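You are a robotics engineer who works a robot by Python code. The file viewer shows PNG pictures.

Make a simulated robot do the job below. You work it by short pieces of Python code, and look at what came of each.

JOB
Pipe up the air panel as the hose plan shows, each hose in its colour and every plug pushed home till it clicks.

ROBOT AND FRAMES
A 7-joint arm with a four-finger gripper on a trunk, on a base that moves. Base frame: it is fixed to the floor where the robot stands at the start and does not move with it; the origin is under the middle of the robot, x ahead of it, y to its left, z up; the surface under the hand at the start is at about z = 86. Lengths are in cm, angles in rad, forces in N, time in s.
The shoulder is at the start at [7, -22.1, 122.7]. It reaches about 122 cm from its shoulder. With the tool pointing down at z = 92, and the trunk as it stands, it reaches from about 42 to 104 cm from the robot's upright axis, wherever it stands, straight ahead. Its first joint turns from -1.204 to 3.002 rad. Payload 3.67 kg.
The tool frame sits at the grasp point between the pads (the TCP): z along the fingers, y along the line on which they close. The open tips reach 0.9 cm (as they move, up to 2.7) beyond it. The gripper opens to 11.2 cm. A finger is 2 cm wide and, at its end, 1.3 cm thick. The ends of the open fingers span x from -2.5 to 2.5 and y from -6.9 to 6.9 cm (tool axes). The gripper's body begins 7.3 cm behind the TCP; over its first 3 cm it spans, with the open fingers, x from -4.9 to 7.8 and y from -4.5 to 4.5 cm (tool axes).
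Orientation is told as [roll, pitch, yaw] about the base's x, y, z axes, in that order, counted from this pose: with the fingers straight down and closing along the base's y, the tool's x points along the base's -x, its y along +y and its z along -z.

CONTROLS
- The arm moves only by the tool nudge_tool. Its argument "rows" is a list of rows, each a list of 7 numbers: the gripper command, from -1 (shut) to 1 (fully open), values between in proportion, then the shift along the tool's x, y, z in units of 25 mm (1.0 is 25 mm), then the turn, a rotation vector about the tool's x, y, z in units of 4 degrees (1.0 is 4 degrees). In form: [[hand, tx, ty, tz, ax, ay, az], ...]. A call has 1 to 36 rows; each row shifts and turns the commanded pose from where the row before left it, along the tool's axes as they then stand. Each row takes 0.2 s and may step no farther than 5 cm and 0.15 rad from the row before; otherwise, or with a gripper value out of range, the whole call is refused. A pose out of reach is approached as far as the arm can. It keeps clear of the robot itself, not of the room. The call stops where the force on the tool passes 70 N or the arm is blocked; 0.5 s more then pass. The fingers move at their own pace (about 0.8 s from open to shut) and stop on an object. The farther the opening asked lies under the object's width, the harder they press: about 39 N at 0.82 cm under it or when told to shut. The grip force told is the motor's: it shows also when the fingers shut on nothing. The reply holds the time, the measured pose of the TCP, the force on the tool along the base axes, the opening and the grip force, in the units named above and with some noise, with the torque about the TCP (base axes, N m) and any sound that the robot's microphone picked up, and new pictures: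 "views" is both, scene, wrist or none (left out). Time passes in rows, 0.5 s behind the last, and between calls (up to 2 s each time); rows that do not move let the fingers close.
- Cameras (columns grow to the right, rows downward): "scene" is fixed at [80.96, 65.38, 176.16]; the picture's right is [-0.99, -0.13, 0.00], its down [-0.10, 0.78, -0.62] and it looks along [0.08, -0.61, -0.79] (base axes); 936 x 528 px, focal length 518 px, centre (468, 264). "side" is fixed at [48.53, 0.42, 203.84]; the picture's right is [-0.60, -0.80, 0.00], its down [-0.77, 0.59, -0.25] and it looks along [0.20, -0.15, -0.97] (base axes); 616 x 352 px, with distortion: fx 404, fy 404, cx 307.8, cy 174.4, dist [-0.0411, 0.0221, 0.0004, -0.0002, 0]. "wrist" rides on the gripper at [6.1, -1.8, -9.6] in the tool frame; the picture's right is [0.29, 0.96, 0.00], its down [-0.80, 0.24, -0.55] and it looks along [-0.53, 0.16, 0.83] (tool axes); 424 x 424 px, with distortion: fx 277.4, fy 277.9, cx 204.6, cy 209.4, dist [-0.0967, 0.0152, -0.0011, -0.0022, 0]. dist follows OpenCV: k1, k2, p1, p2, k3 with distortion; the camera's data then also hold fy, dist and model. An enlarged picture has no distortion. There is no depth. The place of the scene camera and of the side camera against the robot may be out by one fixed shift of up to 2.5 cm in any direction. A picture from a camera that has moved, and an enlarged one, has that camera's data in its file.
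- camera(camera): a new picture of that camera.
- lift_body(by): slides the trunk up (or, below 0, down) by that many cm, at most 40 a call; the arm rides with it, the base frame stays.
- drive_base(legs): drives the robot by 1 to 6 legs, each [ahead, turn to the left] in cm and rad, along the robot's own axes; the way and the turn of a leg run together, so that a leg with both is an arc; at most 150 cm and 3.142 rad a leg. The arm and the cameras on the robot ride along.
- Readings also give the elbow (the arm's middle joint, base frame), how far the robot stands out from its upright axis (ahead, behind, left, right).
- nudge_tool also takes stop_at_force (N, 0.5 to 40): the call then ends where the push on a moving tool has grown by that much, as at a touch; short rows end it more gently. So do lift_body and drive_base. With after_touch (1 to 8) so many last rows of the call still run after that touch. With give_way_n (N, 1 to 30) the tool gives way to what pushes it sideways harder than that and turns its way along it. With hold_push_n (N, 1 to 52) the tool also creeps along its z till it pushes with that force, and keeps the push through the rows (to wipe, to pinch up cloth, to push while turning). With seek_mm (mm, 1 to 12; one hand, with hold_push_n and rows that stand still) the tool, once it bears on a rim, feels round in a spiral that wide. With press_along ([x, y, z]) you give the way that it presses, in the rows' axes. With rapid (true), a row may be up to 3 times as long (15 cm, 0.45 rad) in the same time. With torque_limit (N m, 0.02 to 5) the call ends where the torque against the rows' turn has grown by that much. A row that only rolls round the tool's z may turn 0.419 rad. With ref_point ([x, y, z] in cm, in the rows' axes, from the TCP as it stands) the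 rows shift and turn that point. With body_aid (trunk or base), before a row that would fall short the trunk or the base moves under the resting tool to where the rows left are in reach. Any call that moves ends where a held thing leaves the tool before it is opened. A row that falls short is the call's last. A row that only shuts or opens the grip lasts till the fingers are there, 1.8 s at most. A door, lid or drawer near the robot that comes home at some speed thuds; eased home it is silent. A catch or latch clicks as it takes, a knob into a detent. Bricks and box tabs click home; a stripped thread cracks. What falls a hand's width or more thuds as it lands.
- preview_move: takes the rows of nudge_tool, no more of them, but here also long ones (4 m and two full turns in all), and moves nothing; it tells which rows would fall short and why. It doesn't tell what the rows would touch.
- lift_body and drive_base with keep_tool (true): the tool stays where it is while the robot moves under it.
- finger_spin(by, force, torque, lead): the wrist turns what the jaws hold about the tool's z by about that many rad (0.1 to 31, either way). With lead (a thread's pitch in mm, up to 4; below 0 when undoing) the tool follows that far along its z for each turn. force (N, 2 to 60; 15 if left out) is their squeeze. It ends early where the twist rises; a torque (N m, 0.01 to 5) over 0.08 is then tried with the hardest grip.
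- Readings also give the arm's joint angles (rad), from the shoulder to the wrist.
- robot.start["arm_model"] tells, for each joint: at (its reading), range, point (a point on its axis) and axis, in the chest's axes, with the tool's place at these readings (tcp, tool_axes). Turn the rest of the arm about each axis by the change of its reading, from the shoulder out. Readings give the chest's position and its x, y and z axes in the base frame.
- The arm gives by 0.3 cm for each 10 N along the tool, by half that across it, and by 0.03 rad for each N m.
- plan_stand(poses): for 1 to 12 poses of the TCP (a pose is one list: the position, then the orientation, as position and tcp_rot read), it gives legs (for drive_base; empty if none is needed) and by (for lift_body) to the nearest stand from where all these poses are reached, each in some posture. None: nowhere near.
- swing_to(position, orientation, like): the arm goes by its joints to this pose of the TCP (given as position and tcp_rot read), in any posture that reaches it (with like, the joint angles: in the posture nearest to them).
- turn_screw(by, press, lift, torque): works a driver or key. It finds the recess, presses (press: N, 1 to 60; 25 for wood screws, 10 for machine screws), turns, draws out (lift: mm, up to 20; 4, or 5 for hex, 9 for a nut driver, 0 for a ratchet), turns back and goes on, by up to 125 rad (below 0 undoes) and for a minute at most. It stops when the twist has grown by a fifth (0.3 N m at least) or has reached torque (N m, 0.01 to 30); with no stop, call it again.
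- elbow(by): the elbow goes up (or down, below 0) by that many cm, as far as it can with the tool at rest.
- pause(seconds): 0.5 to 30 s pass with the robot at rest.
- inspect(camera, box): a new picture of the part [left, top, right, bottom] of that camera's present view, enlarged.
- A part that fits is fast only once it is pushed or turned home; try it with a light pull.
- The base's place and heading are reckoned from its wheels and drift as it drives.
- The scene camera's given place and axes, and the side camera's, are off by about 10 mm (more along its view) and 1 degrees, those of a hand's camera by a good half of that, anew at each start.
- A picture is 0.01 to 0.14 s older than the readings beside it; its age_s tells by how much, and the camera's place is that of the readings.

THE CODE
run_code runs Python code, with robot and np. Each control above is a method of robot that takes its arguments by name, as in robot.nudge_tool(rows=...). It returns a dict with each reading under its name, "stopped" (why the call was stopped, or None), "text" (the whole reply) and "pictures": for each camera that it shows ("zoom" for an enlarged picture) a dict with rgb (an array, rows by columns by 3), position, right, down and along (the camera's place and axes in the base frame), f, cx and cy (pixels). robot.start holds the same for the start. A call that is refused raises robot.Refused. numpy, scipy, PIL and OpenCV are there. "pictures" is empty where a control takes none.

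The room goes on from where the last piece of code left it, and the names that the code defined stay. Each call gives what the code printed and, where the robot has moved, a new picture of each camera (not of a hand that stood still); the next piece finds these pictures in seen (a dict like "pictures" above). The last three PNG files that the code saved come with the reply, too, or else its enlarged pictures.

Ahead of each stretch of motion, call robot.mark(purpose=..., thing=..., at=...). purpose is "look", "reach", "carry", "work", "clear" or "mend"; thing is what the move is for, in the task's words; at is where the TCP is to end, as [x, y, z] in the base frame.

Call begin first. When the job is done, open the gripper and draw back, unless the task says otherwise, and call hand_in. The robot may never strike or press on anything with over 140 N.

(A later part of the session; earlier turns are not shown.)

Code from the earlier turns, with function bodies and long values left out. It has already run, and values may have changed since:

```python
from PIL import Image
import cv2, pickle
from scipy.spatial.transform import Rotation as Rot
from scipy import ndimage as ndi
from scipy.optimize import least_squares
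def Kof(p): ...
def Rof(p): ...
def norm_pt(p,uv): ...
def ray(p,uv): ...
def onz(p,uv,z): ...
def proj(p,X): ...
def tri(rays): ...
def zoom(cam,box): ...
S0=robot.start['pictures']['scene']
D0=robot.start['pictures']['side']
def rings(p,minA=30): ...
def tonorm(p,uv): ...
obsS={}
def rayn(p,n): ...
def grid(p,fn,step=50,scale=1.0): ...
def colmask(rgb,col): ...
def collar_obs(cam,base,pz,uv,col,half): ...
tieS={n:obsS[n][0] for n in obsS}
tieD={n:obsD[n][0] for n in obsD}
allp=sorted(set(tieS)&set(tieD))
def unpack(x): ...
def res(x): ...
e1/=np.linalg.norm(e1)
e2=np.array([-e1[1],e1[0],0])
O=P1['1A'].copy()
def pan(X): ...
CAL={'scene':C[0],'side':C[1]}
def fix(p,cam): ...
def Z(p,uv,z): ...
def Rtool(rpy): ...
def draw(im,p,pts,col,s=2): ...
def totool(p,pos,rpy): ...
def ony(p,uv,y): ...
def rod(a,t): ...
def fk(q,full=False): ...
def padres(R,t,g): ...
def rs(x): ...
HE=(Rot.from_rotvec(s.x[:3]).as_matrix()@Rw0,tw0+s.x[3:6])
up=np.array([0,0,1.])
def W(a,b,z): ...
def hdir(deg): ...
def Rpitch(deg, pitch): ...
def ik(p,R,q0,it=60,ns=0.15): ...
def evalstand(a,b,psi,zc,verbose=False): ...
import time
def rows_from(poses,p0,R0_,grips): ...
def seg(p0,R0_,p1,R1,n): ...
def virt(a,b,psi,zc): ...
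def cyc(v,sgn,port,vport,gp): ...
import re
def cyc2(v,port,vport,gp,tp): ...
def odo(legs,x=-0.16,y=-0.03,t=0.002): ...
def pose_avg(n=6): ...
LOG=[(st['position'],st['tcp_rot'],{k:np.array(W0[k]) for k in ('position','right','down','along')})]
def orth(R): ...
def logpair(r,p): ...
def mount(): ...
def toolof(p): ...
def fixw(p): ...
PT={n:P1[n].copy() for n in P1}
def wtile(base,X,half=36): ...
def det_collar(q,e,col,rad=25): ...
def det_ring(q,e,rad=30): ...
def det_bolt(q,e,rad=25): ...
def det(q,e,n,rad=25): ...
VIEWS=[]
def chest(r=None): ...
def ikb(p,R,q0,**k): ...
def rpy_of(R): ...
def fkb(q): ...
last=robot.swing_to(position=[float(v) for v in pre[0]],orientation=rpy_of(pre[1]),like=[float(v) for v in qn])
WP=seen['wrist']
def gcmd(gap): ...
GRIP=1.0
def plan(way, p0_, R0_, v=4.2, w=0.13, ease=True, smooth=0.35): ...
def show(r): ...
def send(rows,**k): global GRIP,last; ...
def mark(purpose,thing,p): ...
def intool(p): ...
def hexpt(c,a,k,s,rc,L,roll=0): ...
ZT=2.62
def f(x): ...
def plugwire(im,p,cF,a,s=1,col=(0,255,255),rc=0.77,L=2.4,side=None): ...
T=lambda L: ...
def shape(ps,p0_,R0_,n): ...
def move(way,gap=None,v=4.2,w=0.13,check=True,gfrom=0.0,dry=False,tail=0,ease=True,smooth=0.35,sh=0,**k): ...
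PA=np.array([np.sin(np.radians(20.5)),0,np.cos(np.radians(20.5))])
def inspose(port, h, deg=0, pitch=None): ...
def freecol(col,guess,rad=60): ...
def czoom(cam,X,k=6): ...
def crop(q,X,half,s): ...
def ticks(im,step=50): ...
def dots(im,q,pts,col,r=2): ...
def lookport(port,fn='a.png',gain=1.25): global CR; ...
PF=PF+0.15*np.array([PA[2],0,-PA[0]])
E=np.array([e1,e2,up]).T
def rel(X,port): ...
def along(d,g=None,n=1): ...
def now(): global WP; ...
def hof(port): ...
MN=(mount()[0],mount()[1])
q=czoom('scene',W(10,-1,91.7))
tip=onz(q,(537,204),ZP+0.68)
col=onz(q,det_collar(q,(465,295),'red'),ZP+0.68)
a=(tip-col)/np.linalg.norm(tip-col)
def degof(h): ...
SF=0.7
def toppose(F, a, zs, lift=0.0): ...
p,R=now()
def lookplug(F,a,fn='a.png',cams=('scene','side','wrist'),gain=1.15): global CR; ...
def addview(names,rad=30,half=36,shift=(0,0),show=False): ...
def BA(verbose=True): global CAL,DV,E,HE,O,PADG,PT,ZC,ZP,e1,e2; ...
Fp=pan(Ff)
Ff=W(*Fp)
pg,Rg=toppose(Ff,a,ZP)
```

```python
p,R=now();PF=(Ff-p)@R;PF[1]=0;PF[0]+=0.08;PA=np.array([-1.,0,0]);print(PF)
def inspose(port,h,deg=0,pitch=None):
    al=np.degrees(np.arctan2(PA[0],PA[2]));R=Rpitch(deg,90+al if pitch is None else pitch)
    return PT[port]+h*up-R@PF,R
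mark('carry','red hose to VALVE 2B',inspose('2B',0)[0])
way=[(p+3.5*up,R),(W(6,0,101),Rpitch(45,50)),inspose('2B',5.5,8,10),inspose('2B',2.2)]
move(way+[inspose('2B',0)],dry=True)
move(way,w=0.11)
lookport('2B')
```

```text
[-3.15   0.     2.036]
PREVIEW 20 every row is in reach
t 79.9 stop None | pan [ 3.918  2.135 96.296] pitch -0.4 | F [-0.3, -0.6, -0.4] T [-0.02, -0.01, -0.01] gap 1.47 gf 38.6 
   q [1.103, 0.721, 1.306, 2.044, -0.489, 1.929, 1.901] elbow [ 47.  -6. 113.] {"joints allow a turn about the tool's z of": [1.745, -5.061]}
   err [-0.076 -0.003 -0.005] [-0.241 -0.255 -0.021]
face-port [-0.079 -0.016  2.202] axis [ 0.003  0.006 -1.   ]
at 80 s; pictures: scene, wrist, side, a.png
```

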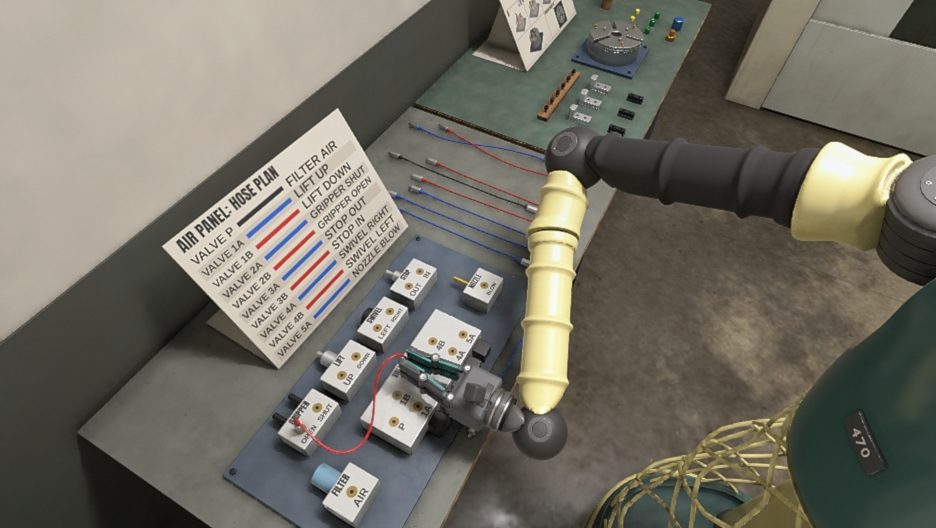

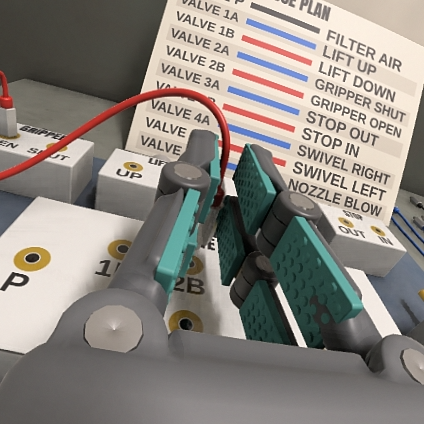

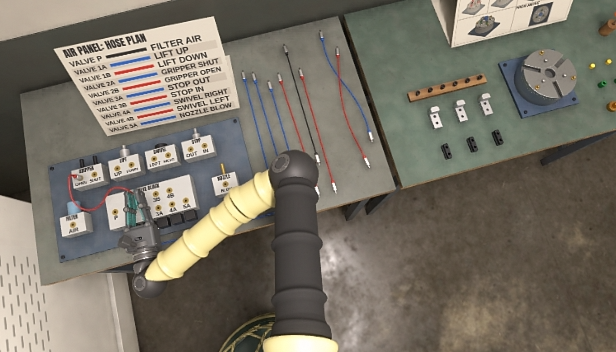

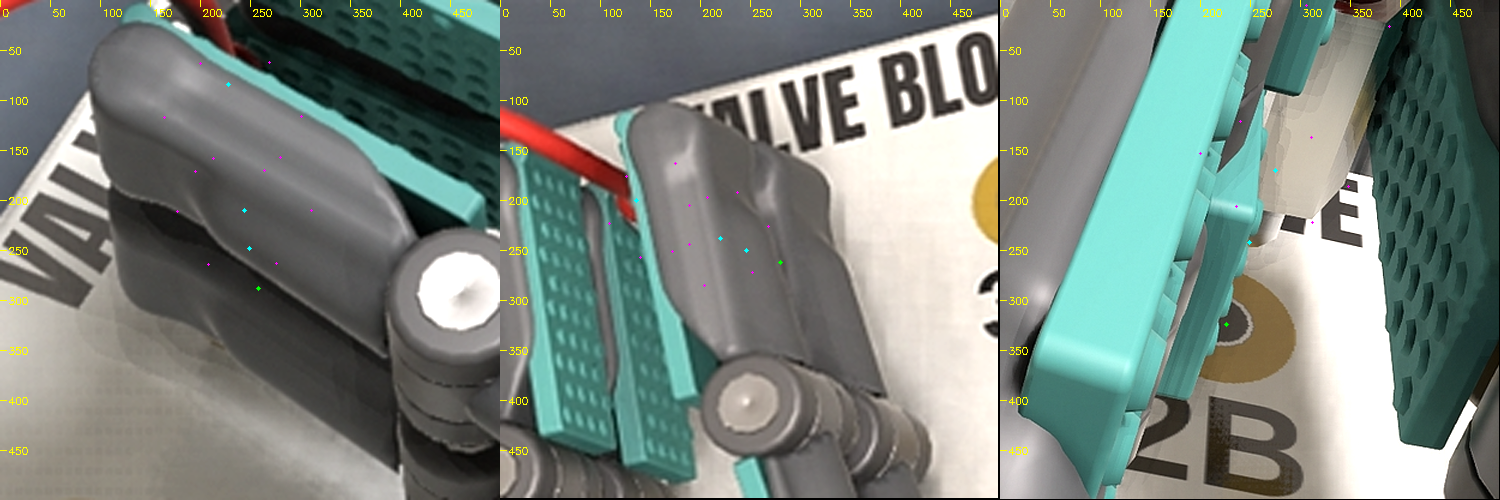

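```python
def enter(port,deg=0,corr=(0,0),f=5):
    p,R=now();c=corr[0]*e1+corr[1]*e2
    a_,Ra=inspose(port,1.4,deg);b_,_=inspose(port,-0.2,deg)
    ps=seg(p,R,a_+c,Ra,2)+seg(a_+c,Ra,b_+c,Ra,8)
    send(rows_from(ps,p,R,[-1]*len(ps)),stop_at_force=f);h=hof(port);print('h',h);return h
def push(port,f=22,d=1.5):
    r=send(along(PA*d,n=int(round(d/0.15))),stop_at_force=f);print('h',hof(port));return r
mark('work','plug into VALVE 2B',inspose('2B',0)[0])
h=enter('2B')
if h[2]<0.78: push('2B')
lookport('2B')
```

```text
t 82.1 stop stopped in row 7: the force on the tool changed by as much as was asked; the commanded pose now lies on the row's line, as far along as the tool got | pan [ 3.883  2.322 94.934] pitch 0.0 | F [0.7, 1.2, -1.0] T [0.05, -0.02, -0.01] gap 1.47 gf 38.7 
   q [1.087, 0.717, 1.302, 2.025, -0.492, 1.918, 1.927] elbow [ 47.  -6. 112.] {"joints allow a turn about the tool's z of": [1.745, -5.061], 'stopped in row 7': "the force on the tool changed by as much as was asked; the commanded pose now lies on the row's line, as far along as the tool got"}
h [-0.147  0.151  0.816]
face-port [-0.147  0.151  0.816] axis [-0.005 -0.001 -1.   ]
at 82 s; pictures: scene, wrist, side, a.png
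```

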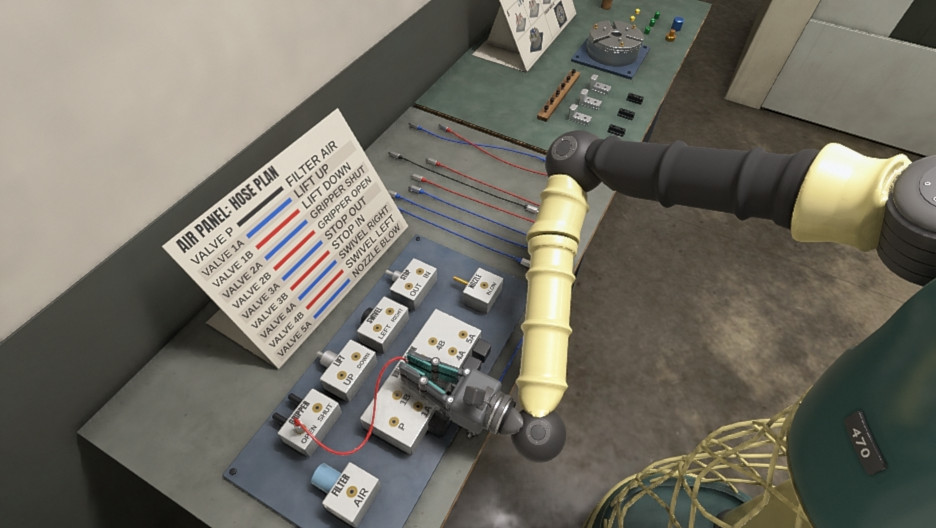

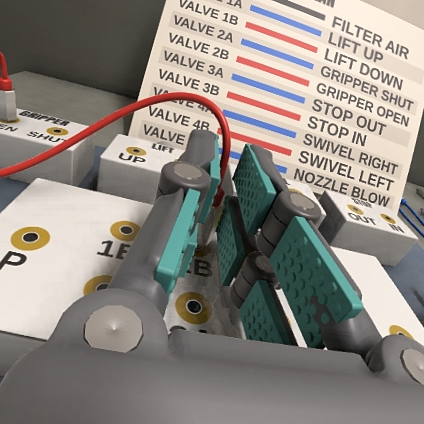

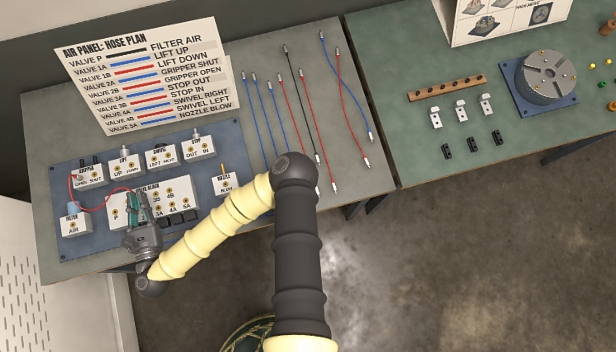

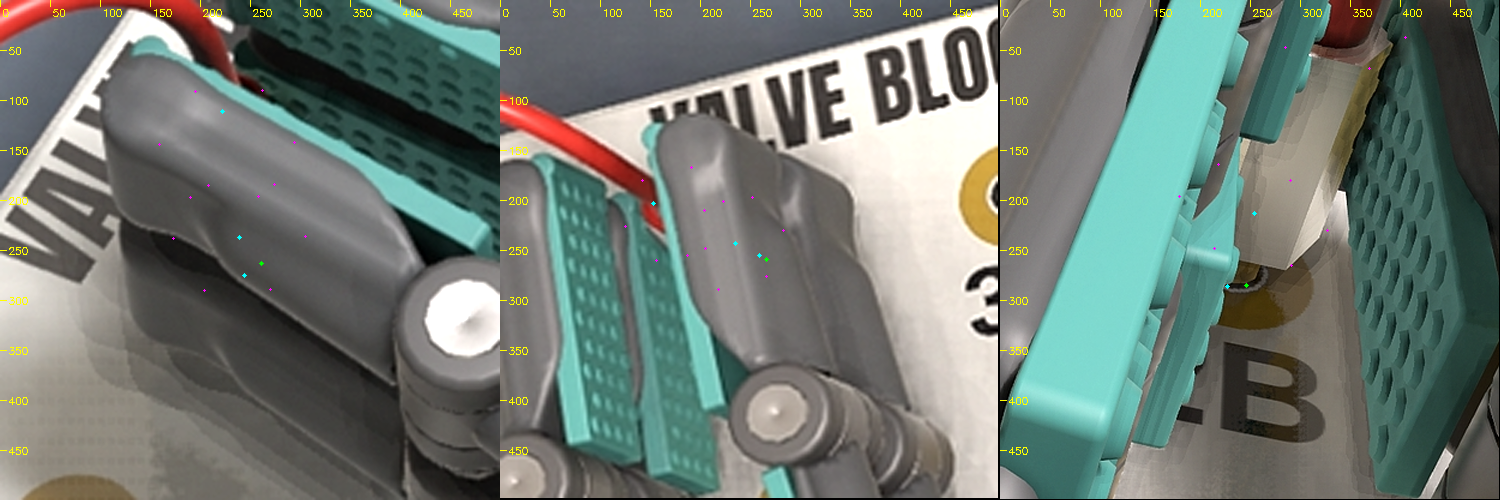

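```python
r_=push('2B',22,1.8)
lookport('2B')
```

```text
t 85.3 stop stopped in row 12: the force on the tool changed by as much as was asked; the commanded pose now lies on the row's line, as far along as the tool got | pan [ 3.89   2.304 93.978] pitch -0.4 | F [-2.6, 0.1, -0.1] T [0.02, 0.0, -0.03] gap 1.47 gf 38.9 
   q [1.08, 0.709, 1.292, 2.007, -0.503, 1.92, 1.936] elbow [ 46.  -7. 112.] {"joints allow a turn about the tool's z of": [1.745, -5.236], 'heard': 'snap', 'stopped in row 12': "the force on the tool changed by as much as was asked; the commanded pose now lies on the row's line, as far along as the tool got"}
h [-0.122  0.157 -0.125]
face-port [-0.122  0.157 -0.125] axis [-0.001  0.007 -1.   ]
at 85 s; pictures: scene, wrist, side, a.png
```

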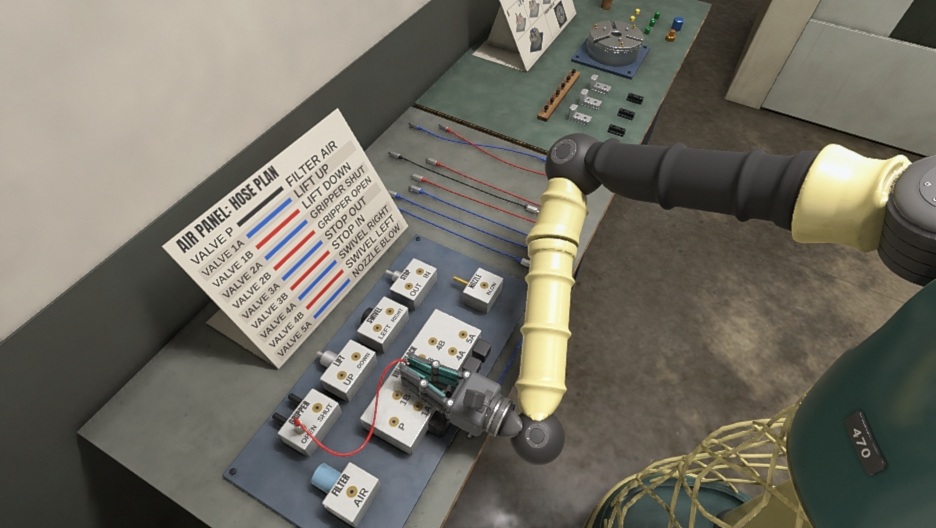

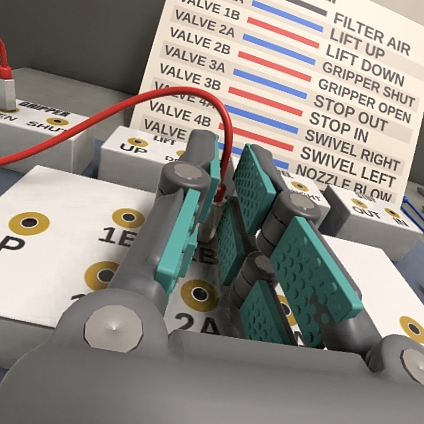

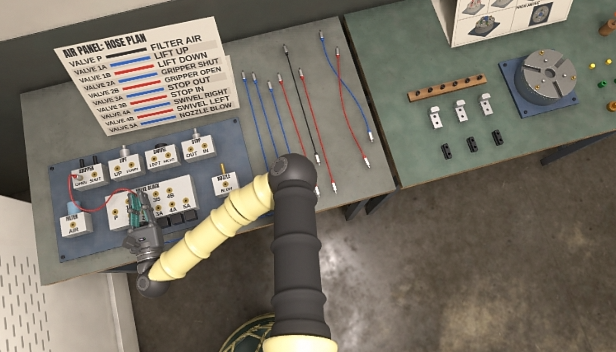

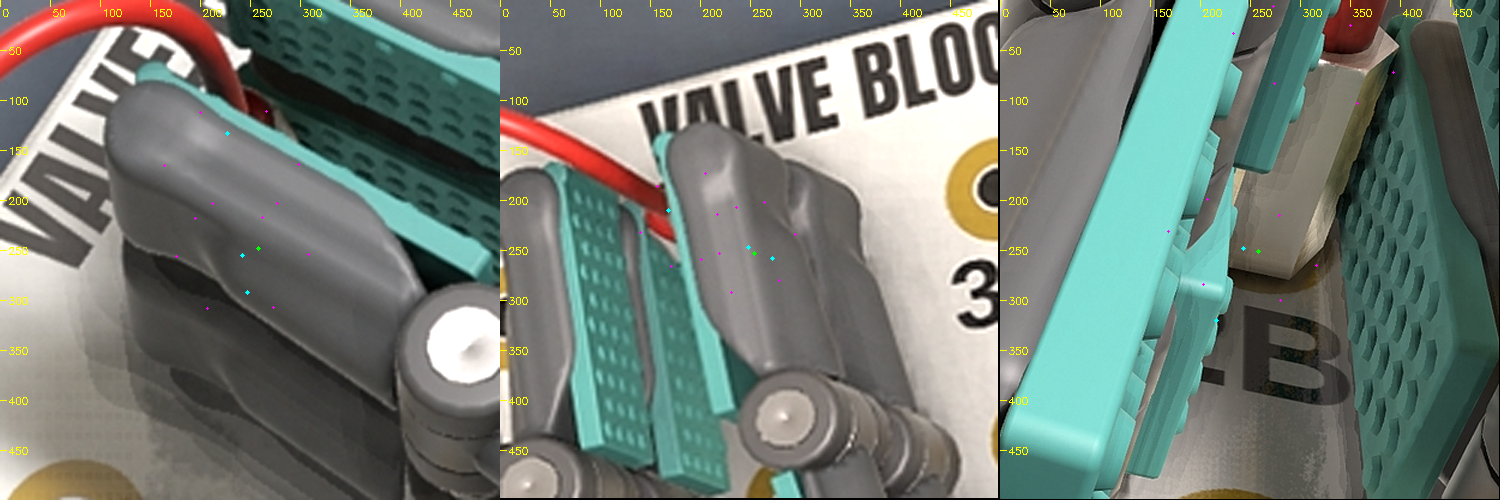

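```python
def pull(d=0.25):
    r=send(along(-PA*d)+along([0,0,0],n=3));return r['mean force'][2]
print(pull(0.25))
FZ=fix(zoom('scene',[375,110,531,198]),'scene');grid(FZ,'a.png',scale=1.5)
```

```text
t 86.2 stop None | pan [ 3.88   2.291 93.96 ] pitch 0.4 | F [-0.3, 2.0, -6.7] T [0.09, 0.07, 0.09] gap 1.47 gf 38.8 
   q [1.082, 0.712, 1.295, 2.014, -0.49, 1.915, 1.932] elbow [ 47.  -7. 112.] {'mean force': [0.24, 1.7, -5.44], "joints allow a turn about the tool's z of": [1.745, -5.236]}
-5.44
at 86 s; pictures: scene, wrist, side, a.png
```

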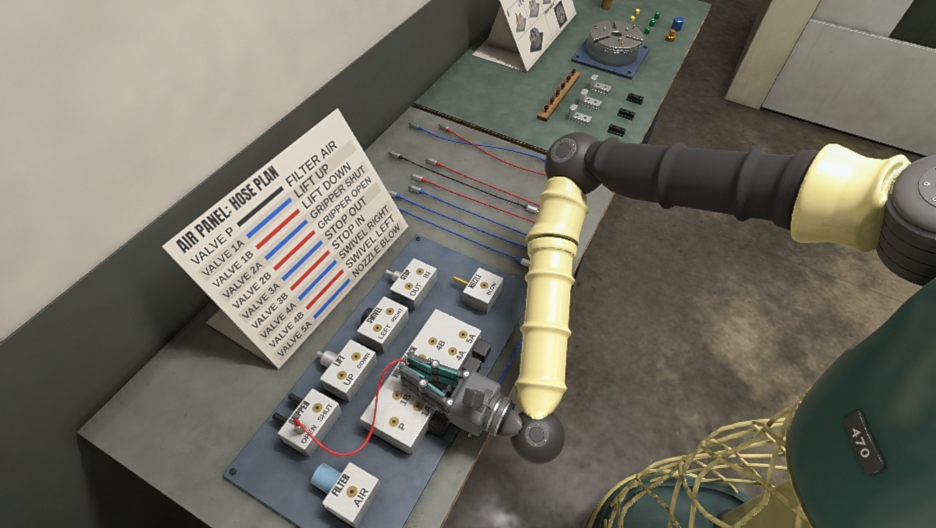

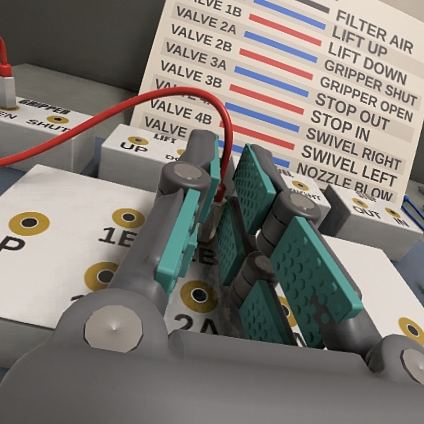

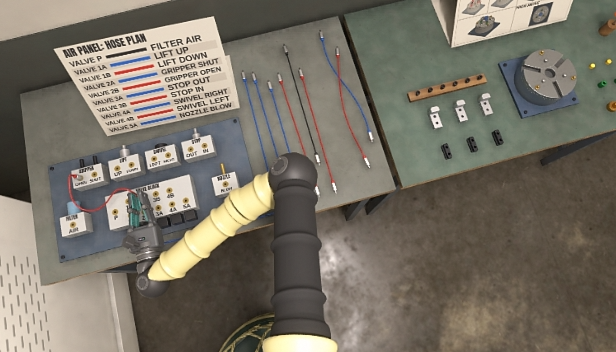

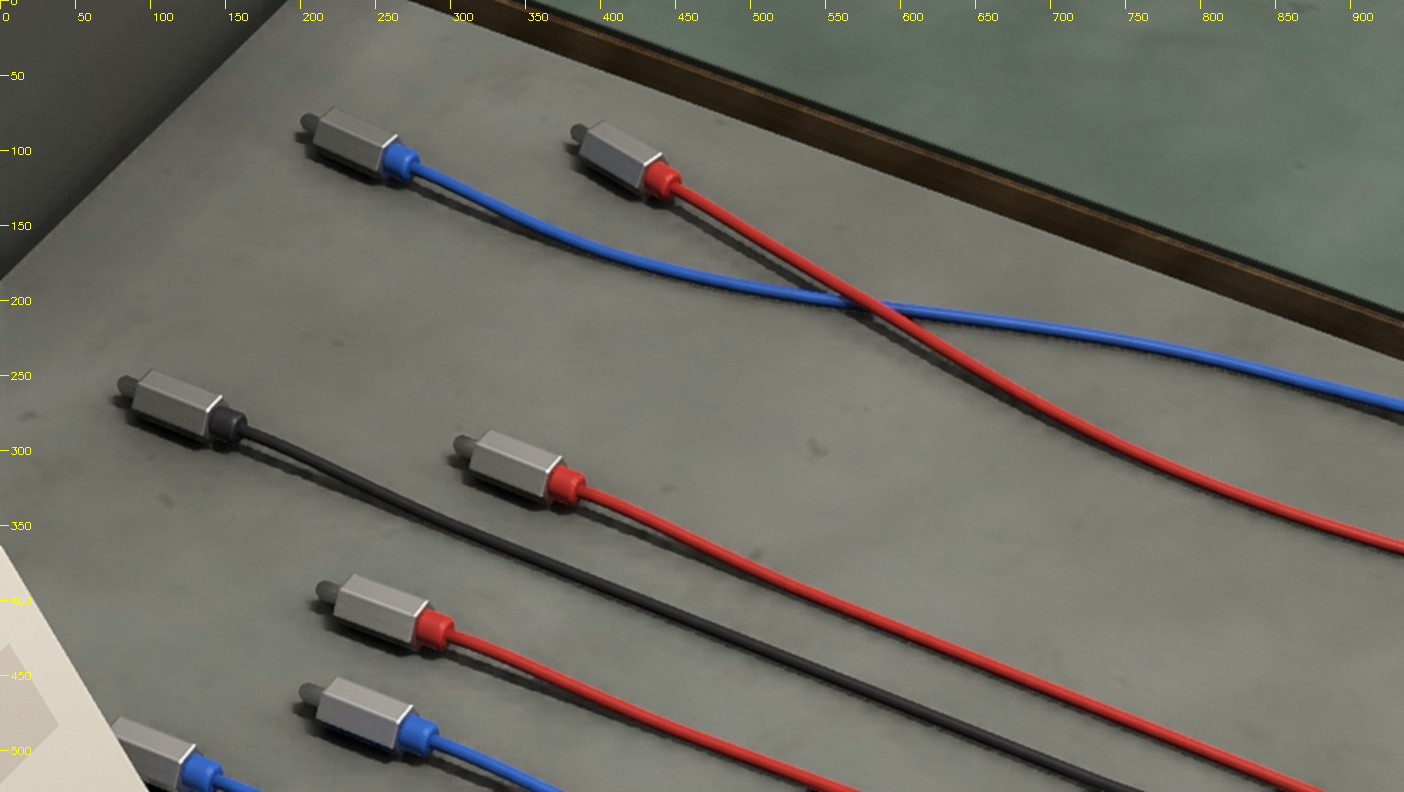

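```python
ZTAB=86.0
FAR={}
for n,t_,c_ in (('B4',(301,119),(413,165)),('R4',(571,129),(676,186)),('R2',(454,443),(580,491)),('R1',(317,588),(448,636)),('B3',(300,690),(432,740))):
    A_=onz(FZ,np.array(t_)/1.5,ZC);B_=onz(FZ,np.array(c_)/1.5,ZC);a=(A_-B_)/np.linalg.norm(A_-B_)
    FAR[n]=(PT[n+'f']+a*2.77,a);print(n,pan(A_-a*0.97),pan(FAR[n][0]),round(degof(a),1),np.linalg.norm(A_-B_).round(2))
def lowpose(F,a,al=20,s0=1.5,zs=None):
    R=Rpitch(degof(a),al);c=F-a*s0;c=np.array([c[0],c[1],(ZTAB if zs is None else zs)+0.1]);return c-R@np.array([-2.5,0,ZT]),R
def release(port,back=3.0,gap=2.7):
    p,R=now();mark('clear','plug in '+port,p-R[:,2]*back+2*up)
    send(along(PA*0.2,g=-1)+along([0,0,0],g=gcmd(gap),n=2))
Ff,a=FAR['R4'];pg,Rg=lowpose(Ff,a)
release('VALVE 2B')
p,R=now();mark('reach','red hose, far plug',pg)
move([(p-R[:,2]*3+1*up,R),(W(14,-1,102),Rpitch(0,10)),(W(50,14,103),Rpitch(-5,22)),(pg-1.5*a+3.5*up,Rg)],gap=2.7,v=4.7)
lookplug(Ff,a)
```

```text
B4 [68.836 44.768 86.697] [68.827 44.875 86.74 ] -2.3 4.08
R4 [72.434 37.483 86.697] [72.435 37.599 86.734] -10.5 4.16
R2 [58.618 33.144 86.697] [58.716 33.268 86.721] 0.7 4.12
R1 [51.607 33.306 86.697] [51.74  33.432 86.703] 2.4 4.12
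B3 [47.959 31.557 86.697] [48.019 31.655 86.71 ] 2.0 4.09
t 87.3 stop None | pan [ 3.971  2.233 94.031] pitch -0.0 | F [-0.9, -0.3, -0.5] T [0.0, -0.02, 0.02] gap 2.7 gf 0.1 
   q [1.08, 0.709, 1.297, 2.009, -0.494, 1.923, 1.936] elbow [ 47.  -7. 112.] {'mean force': [0.5, 0.18, -0.18], "joints allow a turn about the tool's z of": [1.745, -5.236]}
t 92.0 stop None | pan [72.069 33.615 92.349] pitch 20.5 | F [-0.2, 0.7, 1.5] T [-0.01, 0.01, -0.09] gap 2.7 gf 0.0 
   q [1.354, 1.536, 1.171, 1.515, -0.257, 0.623, 2.14] elbow [ 79. -25. 130.] {"joints allow a turn about the tool's z of": [0.698, -5.236]}
   err [ 0.41   0.55  -0.507] [0.506 0.272 0.067]
at 92 s; pictures: scene, wrist, side, a.png
```

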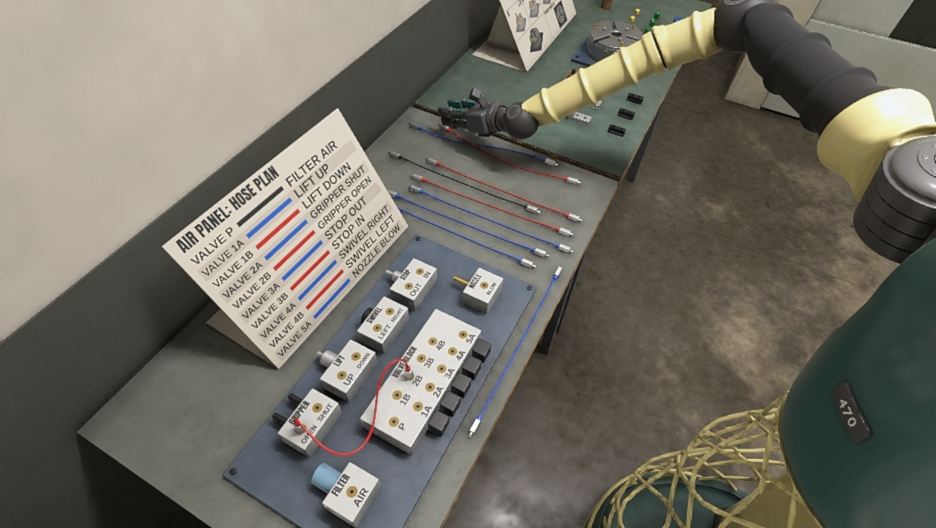

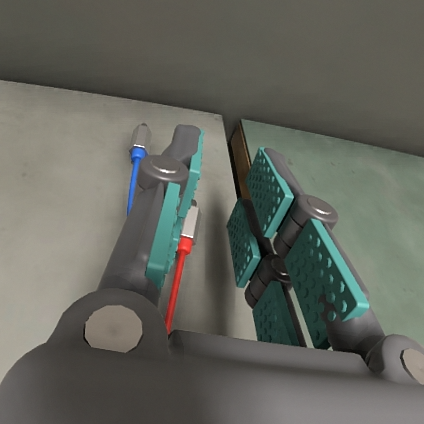

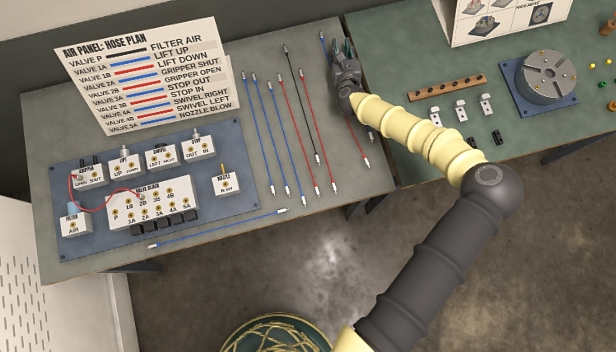

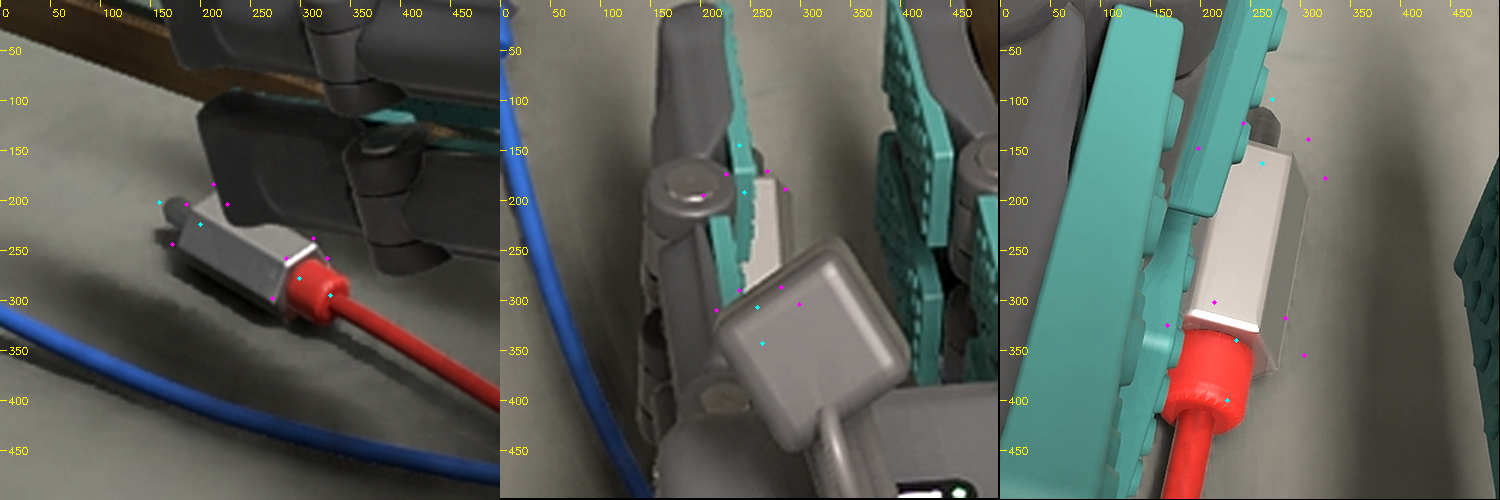

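```python
from scipy.optimize import minimize
HL=2.37;HR=0.765
def pinhole(q,X):
    Y=(np.asarray(X)-q['position'])@Rof(q);return np.c_[q['f']*Y[:,0]/Y[:,2]+q['cx'],q.get('fy',q['f'])*Y[:,1]/Y[:,2]+q['cy']]
def frame(a):
    b=np.cross(a,up)
    if np.linalg.norm(b)<0.2: b=np.cross(a,e2)
    b/=np.linalg.norm(b);return b,np.cross(b,a)
def ringpts(F,a,s,r,n=24,roll=0):
    b,c=frame(a);t=np.arange(n)*2*np.pi/n+roll;return F-a*s+r*(np.outer(np.cos(t),b)+np.outer(np.sin(t),c))
def hull(q,X,shape):
    m=np.zeros(shape,np.uint8);h=cv2.convexHull((pinhole(q,X)*16).astype(np.int32));cv2.fillConvexPoly(m,h,255,cv2.LINE_AA,4);return m.astype(np.float32)/255
CD=[0.46,0.72]
def collar_model(q,F,a,shape,cd=None):
    r,l=cd or CD
    m=hull(q,np.vstack([ringpts(F,a,HL,r),ringpts(F,a,HL+l-0.12,r),ringpts(F,a,HL+l,r-0.12)]),shape)
    m=np.maximum(m,hull(q,np.vstack([ringpts(F,a,HL+l,0.2),ringpts(F,a,HL+l+0.7,0.2)]),shape))
    if (q['position']-(F-a*HL))@a>0: m*=1-hull(q,np.vstack([ringpts(F,a,0,0.71),ringpts(F,a,HL,0.71)]),shape)
    return m
def hex_edges(q,F,a,roll):
    A=ringpts(F,a,0,HR,6,roll);B=ringpts(F,a,HL,HR,6,roll);cam=q['position'];segs=[]
    vis=[((A[k]+A[(k+1)%6])/2-F)@(cam-A[k])>0 for k in range(6)]
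    for k in range(6):
        if vis[k] or vis[k-1]: segs.append((A[k],B[k]))
        if vis[k]: segs+=[(A[k],A[(k+1)%6]),(B[k],B[(k+1)%6])]
    return segs
def prep(q,col):
    hsv=cv2.cvtColor(q['rgb'],cv2.COLOR_RGB2HSV);green=(hsv[...,0]>70)&(hsv[...,0]<97)&(hsv[...,1]>70)
    h,s_,v=[hsv[...,i].astype(int) for i in range(3)]
    m={'red':((h<10)|(h>168))&(s_>110)&(v>25),'blue':(h>100)&(h<127)&(s_>115)&(v>30),'black':(v<70)&(s_<70)}[col]
    m=ndi.binary_fill_holes(m);g=cv2.GaussianBlur(cv2.cvtColor(q['rgb'],cv2.COLOR_RGB2GRAY).astype(np.float32),(0,0),1.3)
    g=np.log(g+25);ok=~ndi.binary_dilation(green,iterations=3)
    return m.astype(np.float32),ok,cv2.Sobel(g,cv2.CV_32F,1,0)/8,cv2.Sobel(g,cv2.CV_32F,0,1)/8
def edge_score(q,pr,F,a,roll):
    tot=[];t=np.linspace(.1,.9,10)[:,None]
    for A,B in hex_edges(q,F,a,roll):
        u=pinhole(q,[A,B]);d=u[1]-u[0];n=np.array([-d[1],d[0]])/(np.linalg.norm(d)+1e-6);pts=u[0]+t*d;co=[pts[:,1],pts[:,0]]
        v=np.abs(ndi.map_coordinates(pr[2],co,order=1)*n[0]+ndi.map_coordinates(pr[3],co,order=1)*n[1])*ndi.map_coordinates(pr[1].astype(np.float32),co,order=0)
        tot.append(np.minimum(v,0.03).mean()/0.03)
    return np.sum(tot)/9
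def collar_cost(q,pr,F,a):
    sh=pr[0].shape;m=collar_model(q,F,a,sh);zone=hull(q,np.vstack([ringpts(F,a,HL-.4,.85,8),ringpts(F,a,HL+CD[1]+.55,.85,8)]),sh)>0.5
    z=zone&pr[1];return np.abs(m-pr[0])[z].sum()/(m.sum()+1)
def fitplug(qs,F,a,col,free='xyh',we=0.5,verbose=True,frame_=None):
    prs=[prep(q,col) for q in qs];b,c=frame(a)
    def pose(x):
        aa=a+b*x[3]*0.1+c*x[4]*0.1;aa/=np.linalg.norm(aa);cc=F-a*2.7+a*x[0]+b*x[1]+c*x[2];return cc+aa*2.7,aa
    act=[i for i,k in enumerate('xyzhp') if k in free]
    def full(y):
        x=np.zeros(5);x[act]=y[:len(act)];return x
    def c1(y):
        x=full(y);F_,a_=pose(x);return sum(collar_cost(q,pr,F_,a_) for q,pr in zip(qs,prs))+0.02*(x[3]**2+x[4]**2)+0.02*x[:3]@x[:3]
    n=len(act);g=[-.6,-.3,0,.3,.6]
    y0=min(([dx,dy]+[0]*(n-2) for dx in g for dy in g),key=lambda y:c1(np.array(y,float)))
    nm=lambda f,y,st:minimize(f,y,method='Nelder-Mead',options=dict(initial_simplex=np.vstack([y,y+st*np.eye(len(y))]),xatol=.005,fatol=1e-3,maxfev=250))
    y=nm(c1,np.array(y0,float),.15).x
    def c2(y):
        F_,a_=pose(full(y));return c1(y)-we*sum(edge_score(q,pr,F_,a_,y[-1]) for q,pr in zip(qs,prs))
    cands=[]
    for rl in np.radians(np.arange(-30,30,6)):
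        for dh in (-.8,-.4,0,.4,.8):
            yy=np.r_[y,rl]
            if 3 in act: yy[act.index(3)]+=dh
            elif dh: continue
            cands.append((c2(yy),yy))
    cands.sort(key=lambda t:t[0]);r_=min((nm(c2,c_[1],.08) for c_ in cands[:3]),key=lambda r:r.fun)
    F_,a_=pose(full(r_.x));roll=r_.x[-1]
    if verbose: print('fit: shift',full(r_.x).round(2),'roll %.0f'%np.degrees(roll),'collar',[round(float(collar_cost(q,pr,F_,a_)),2) for q,pr in zip(qs,prs)],'edges',[round(float(edge_score(q,pr,F_,a_,roll)),2) for q,pr in zip(qs,prs)])
    return F_,a_,roll
def overlay(qs,F,a,roll,fn='a.png',gain=1.15,extra=None):
    ims=[]
    for q in qs:
        im=np.clip(q['rgb']*gain,0,255).astype(np.uint8)
        for A,B in hex_edges(q,F,a,roll):
            for u in pinhole(q,[A,B]): cv2.circle(im,(int(round(u[0])),int(round(u[1]))),2,(255,0,255),-1)
        m=(collar_model(q,F,a,im.shape[:2])>0.5).astype(np.uint8);cv2.drawContours(im,cv2.findContours(m,cv2.RETR_EXTERNAL,cv2.CHAIN_APPROX_NONE)[0],-1,(255,255,0),1)
        dots(im,q,[F+a*0.97],(0,255,255))
        if extra is not None: dots(im,q,extra,(0,255,0))
        ticks(im);ims.append(cv2.copyMakeBorder(im,0,max(0,500-im.shape[0]),0,0,cv2.BORDER_CONSTANT)[:500])
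    Image.fromarray(np.hstack(ims)).save(fn)
t=time.time();F2,a2,rl=fitplug([CR[2]],Ff,a,'red');print(time.time()-t,pan(F2),degof(a2))
overlay([CR[2]],F2,a2,rl)
```

```text
fit: shift [-0.16 -0.28  0.    0.3   0.  ] roll -4 collar [0.17] edges [0.54]
2.9277055263519287 [72.209 37.48  86.734] -12.219725223030993
at 92 s; pictures: a.png
```

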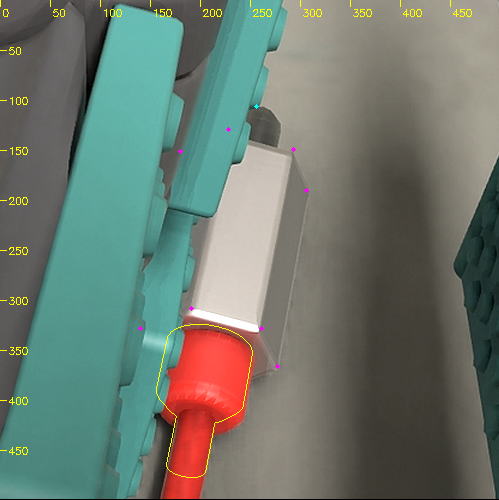

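```python
CD=[0.445,0.84]
def grasp(F,a,pose,guard=4,pre=0.0):
    # F, a and pose are measured from the last wrist picture; go relative to that picture's pose
    global PF,PA
    pa,Ra=now();pc,Rc=toolof(WP);pg,Rg=pose;d=pc-pa;d[2]=0
    way=[(pg-d,Rg)] if not pre else [(pg-d+pre,Rg),(pg-d,Rg)]
    r=move(way,v=1.5,stop_at_force=guard)
    if r is None: return False
    if r['stopped']: print('TOUCH before the grasp');return False
    send(along([0,0,0],g=gcmd(1.9))+along([0,0,0],g=-1,n=2))
    PF=(F-pg)@Rg;PF[1]=0;PA=a@Rg;PA[1]=0;PA/=np.linalg.norm(PA);return 1.2<last['finger_gap']<1.7
def inhand(col,fn='a.png',free='xzp'):
    # plug pose in the tool frame from the wrist picture (y = 0)
    global PF,PA,ROLL
    now();pc,Rc=toolof(WP);F=pc+Rc@PF;a=Rc@PA;X=F-a*1.5
    q=crop(fixw(wtile(WP,X,52)),X,208,1.2);return q
F2,a2,rl=fitplug([CR[2]],Ff,a,'red');print(pan(F2),degof(a2))
a2=(a2+a)/np.linalg.norm(a2+a)
ok=grasp(F2,a2,lowpose(F2,a2));print(ok,PF,PA)
if ok:
    q=inhand('red');pc,Rc=toolof(WP);overlay([q],pc+Rc@PF,Rc@PA,0)
    p,R=now();mark('carry','red hose to LIFT DOWN',inspose('LIFT_DOWN',0)[0])
    move([(p+3*up-0.3*e2,R),(W(71,28,104),Rpitch(-6,35)),(W(70.5,15,117),Rpitch(-2,52)),(W(70,6.5,123),Rpitch(0,62)),(W(69,5.5,130),Rpitch(0,65))],v=3.4,sh=6)
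```

```text
fit: shift [-0.21 -0.27  0.    0.26  0.  ] roll -3 collar [0.13] edges [0.57]
[72.206 37.43  86.734] -12.017629273688238
t 94.3 stop None | pan [71.17  34.036 89.941] pitch 19.8 | F [-0.7, -0.4, -0.5] T [0.01, 0.03, 0.0] gap 2.7 gf 0.1 
   q [1.328, 1.485, 1.143, 1.475, -0.305, 0.661, 2.224] elbow [ 78. -24. 129.] {"joints allow a turn about the tool's z of": [0.698, -6.283]}
   err [-0.515 -0.302  0.557] [-0.281 -0.101  0.43 ]
t 95.4 stop None | pan [71.051 33.998 90.376] pitch 19.2 | F [-0.1, -2.6, 5.9] T [-0.13, -0.07, -0.01] gap 0.0 gf 31.6 
   q [1.321, 1.478, 1.141, 1.452, -0.319, 0.653, 2.246] elbow [ 78. -23. 129.] {'mean force': [0.05, -1.02, 3.99], "joints allow a turn about the tool's z of": [0.698, -6.283]}
False [-1.391  0.     3.813] [0.342 0.    0.94 ]
at 95 s; pictures: scene, wrist, side
```

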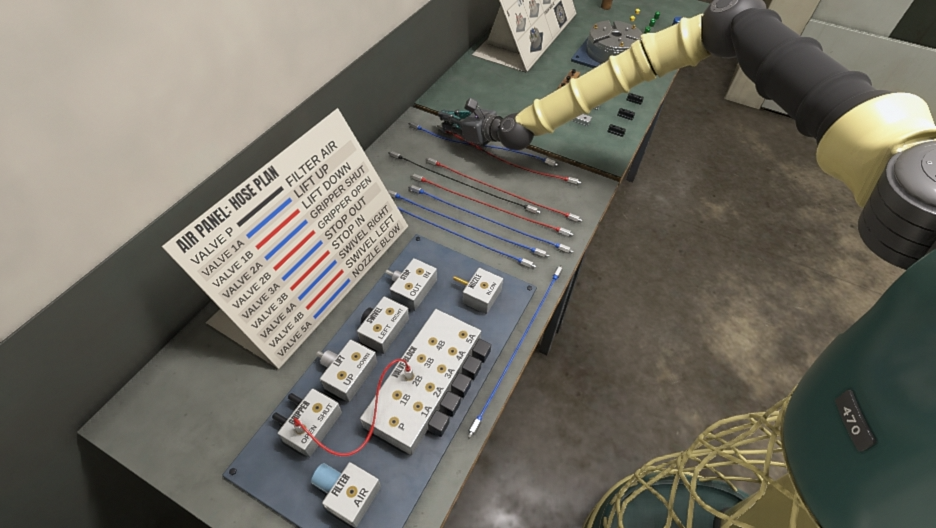

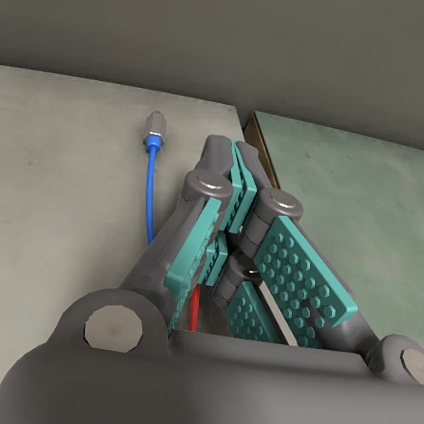

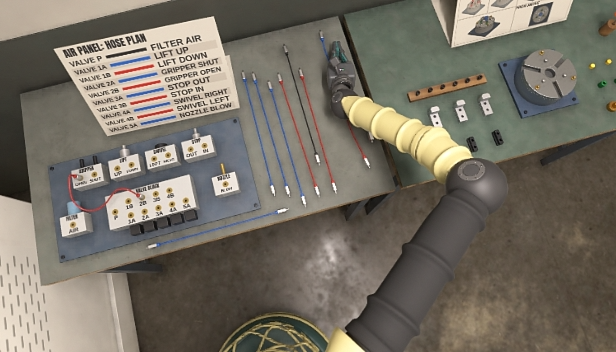

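```python
CMD=None
def send(rows,quiet=False,**k):
    global last,GRIP,CMD
    rows=[[float(v) for v in r_] for r_ in rows]
    last=robot.nudge_tool(rows=rows,**k);GRIP=rows[-1][0];p,R=now()
    if CMD is None: CMD=(p,R)
    else:
        pc,Rc=CMD;txt=last['stopped'] or ''
        m=re.search(r'row (\d+)',txt);n=int(m.group(1)) if m else len(rows)
        for r_ in rows[:n]:
            pc=pc+Rc@np.array(r_[1:4])*2.5;Rc=Rc@Rot.from_rotvec(np.radians(4)*np.array(r_[4:])).as_matrix()
        if last['stopped'] or 'hold_push_n' in k or 'after_touch' in k: pc=p;Rc=orth(Rc+R)
        CMD=(pc,Rc)
    if not quiet: show(last)
    return last
def show(r):
    p,R=now();z=R[:,2]
    ex={k:v for k,v in r.items() if k not in ('pictures','text','stopped','time_s','position','tcp_rot','ft_force','wrist_torque','finger_gap','gripper_force','joint angles','elbow','trunk travel left (down, up)','robot x, y, heading','stands out','chest position','chest axes') and not k.startswith('joints allow') and not k.startswith('stopped')}
    print('t',r['time_s'],(r['stopped'] or '')[:45],'| pan',pan(p).round(2),'pitch %.1f'%np.degrees(np.arctan2(-z[2],R[2,0])),'meas-cmd',((p-CMD[0])@E).round(2),(np.degrees(Rot.from_matrix(R@CMD[1].T).as_rotvec())@E).round(1),'| F',r['ft_force'],'gap',r['finger_gap'],'q',np.round(r['joint angles'],1),'el',pan(r['elbow']).round(0),ex)
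def rebase(g=0.7):
    # blend the settled, unloaded measured pose into the tracked command
    global CMD
    p,R=now();CMD=(CMD[0]+g*(p-CMD[0]),orth((1-g)*CMD[1]+g*R))
def move(way,gap=None,v=4.2,w=0.13,check=True,gfrom=0.0,dry=False,tail=0,ease=True,smooth=0.35,sh=0,**k):
    p,R=CMD;ps=shape(plan(way,p,R,v,w,ease and not sh,smooth),p,R,sh);ps=ps+[ps[-1]]*tail
    g1=GRIP if gap is None else gcmd(gap)
    gr=[g1 if (i+1)/len(ps)>gfrom else GRIP for i in range(len(ps))]
    rows=rows_from(ps,p,R,gr)
    if len(rows)>36: print('too many rows',len(rows));return None
    if check or dry:
        t=robot.preview_move(rows=rows)['text']
        if dry or not t.startswith('every'): print('PREVIEW',len(rows),t);return None
    return send(rows,**k)
p,R=now();mark('mend','red hose, far plug',p-0.9*up)
send(along([0,0,0],g=gcmd(2.9),n=4))
lookplug(F2,a2);F3,a3,rl=fitplug([CR[2]],F2,a2,'red');print(pan(F3),degof(a3));overlay([CR[2]],F3,a3,rl)
print(pan(lowpose(F3,a3)[0]))
```

```text
t 97.4  | pan [71.55 34.11 90.07] pitch 19.4 meas-cmd [0. 0. 0.] [0. 0. 0.] | F [-0.7, 0.6, 0.5] gap 2.9 q [ 1.3  1.5  1.1  1.4 -0.3  0.6  2.3] el [ 78. -23. 129.] {'mean force': [-0.2, 0.33, 1.01]}
fit: shift [ 0.07 -0.55  0.   -0.7   0.  ] roll -2 collar [0.16] edges [0.58]
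[71.493 37.632 86.734] -7.289480947505119
[71.099 34.55  89.345]
at 97 s; pictures: scene, wrist, side, a.png
```

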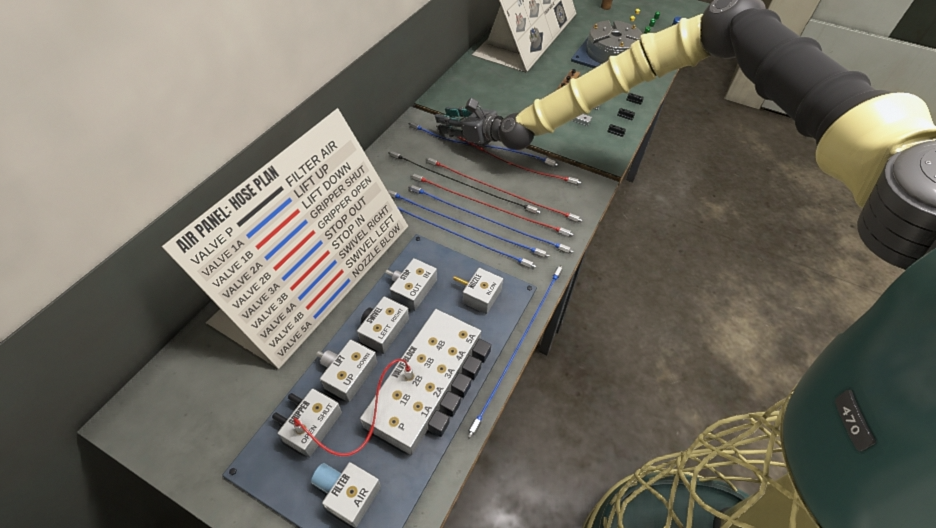

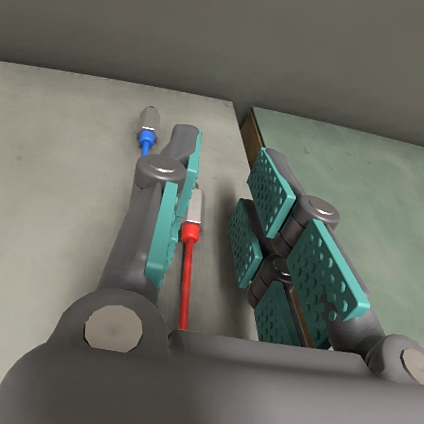

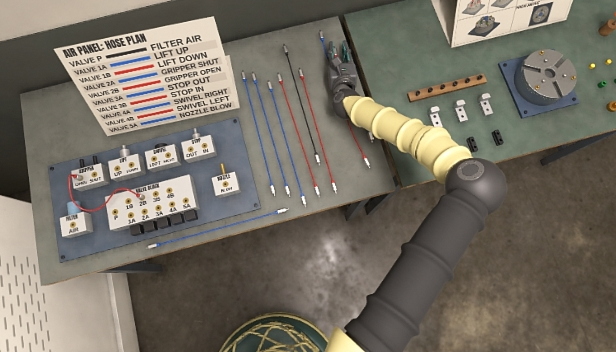

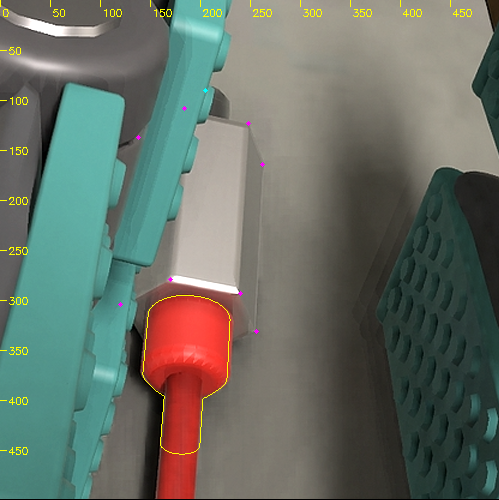

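```python
for i in range(5):
    last=robot.pause(seconds=0.5);WP=robot.camera(camera='wrist')['pictures']['wrist']
    q=wtile(WP,F3-a3*2.8,50);c=det_collar(q,(212,212),'red',150)
    print(last['time_s'],pan(last['position']),pan(toolof(WP)[0]),last['tcp_rot'],last['chest position'],last['ft_force'],(tonorm(q,c)*14).round(3))
```

```text
97.9 [71.469 34.054 90.19 ] [71.385 33.938 90.194] [0.025, 1.233, 2.588] [21.16, 33.6, 132.64] [0.4, -0.4, -0.2] [-0.634  1.203]
98.5 [71.531 33.982 90.41 ] [71.386 33.929 90.248] [0.028, 1.236, 2.592] [21.12, 33.42, 132.55] [-0.2, 0.2, -0.1] [-0.632  1.21 ]
99.0 [71.507 34.015 90.43 ] [71.361 33.963 90.268] [0.027, 1.236, 2.592] [21.12, 33.43, 132.55] [-0.7, -0.4, 0.4] [-0.617  1.25 ]
99.5 [71.507 34.015 90.42 ] [71.359 33.964 90.268] [0.027, 1.236, 2.592] [21.12, 33.45, 132.55] [0.5, 0.1, -0.1] [-0.612  1.243]
100.0 [71.507 34.015 90.42 ] [71.359 33.963 90.257] [0.027, 1.236, 2.592] [21.12, 33.46, 132.55] [-0.3, 0.1, 0.3] [-0.61   1.234]
at 100 s; pictures: scene, wrist, side, 489_zoom.png, 492_zoom.png, 495_zoom.png
```

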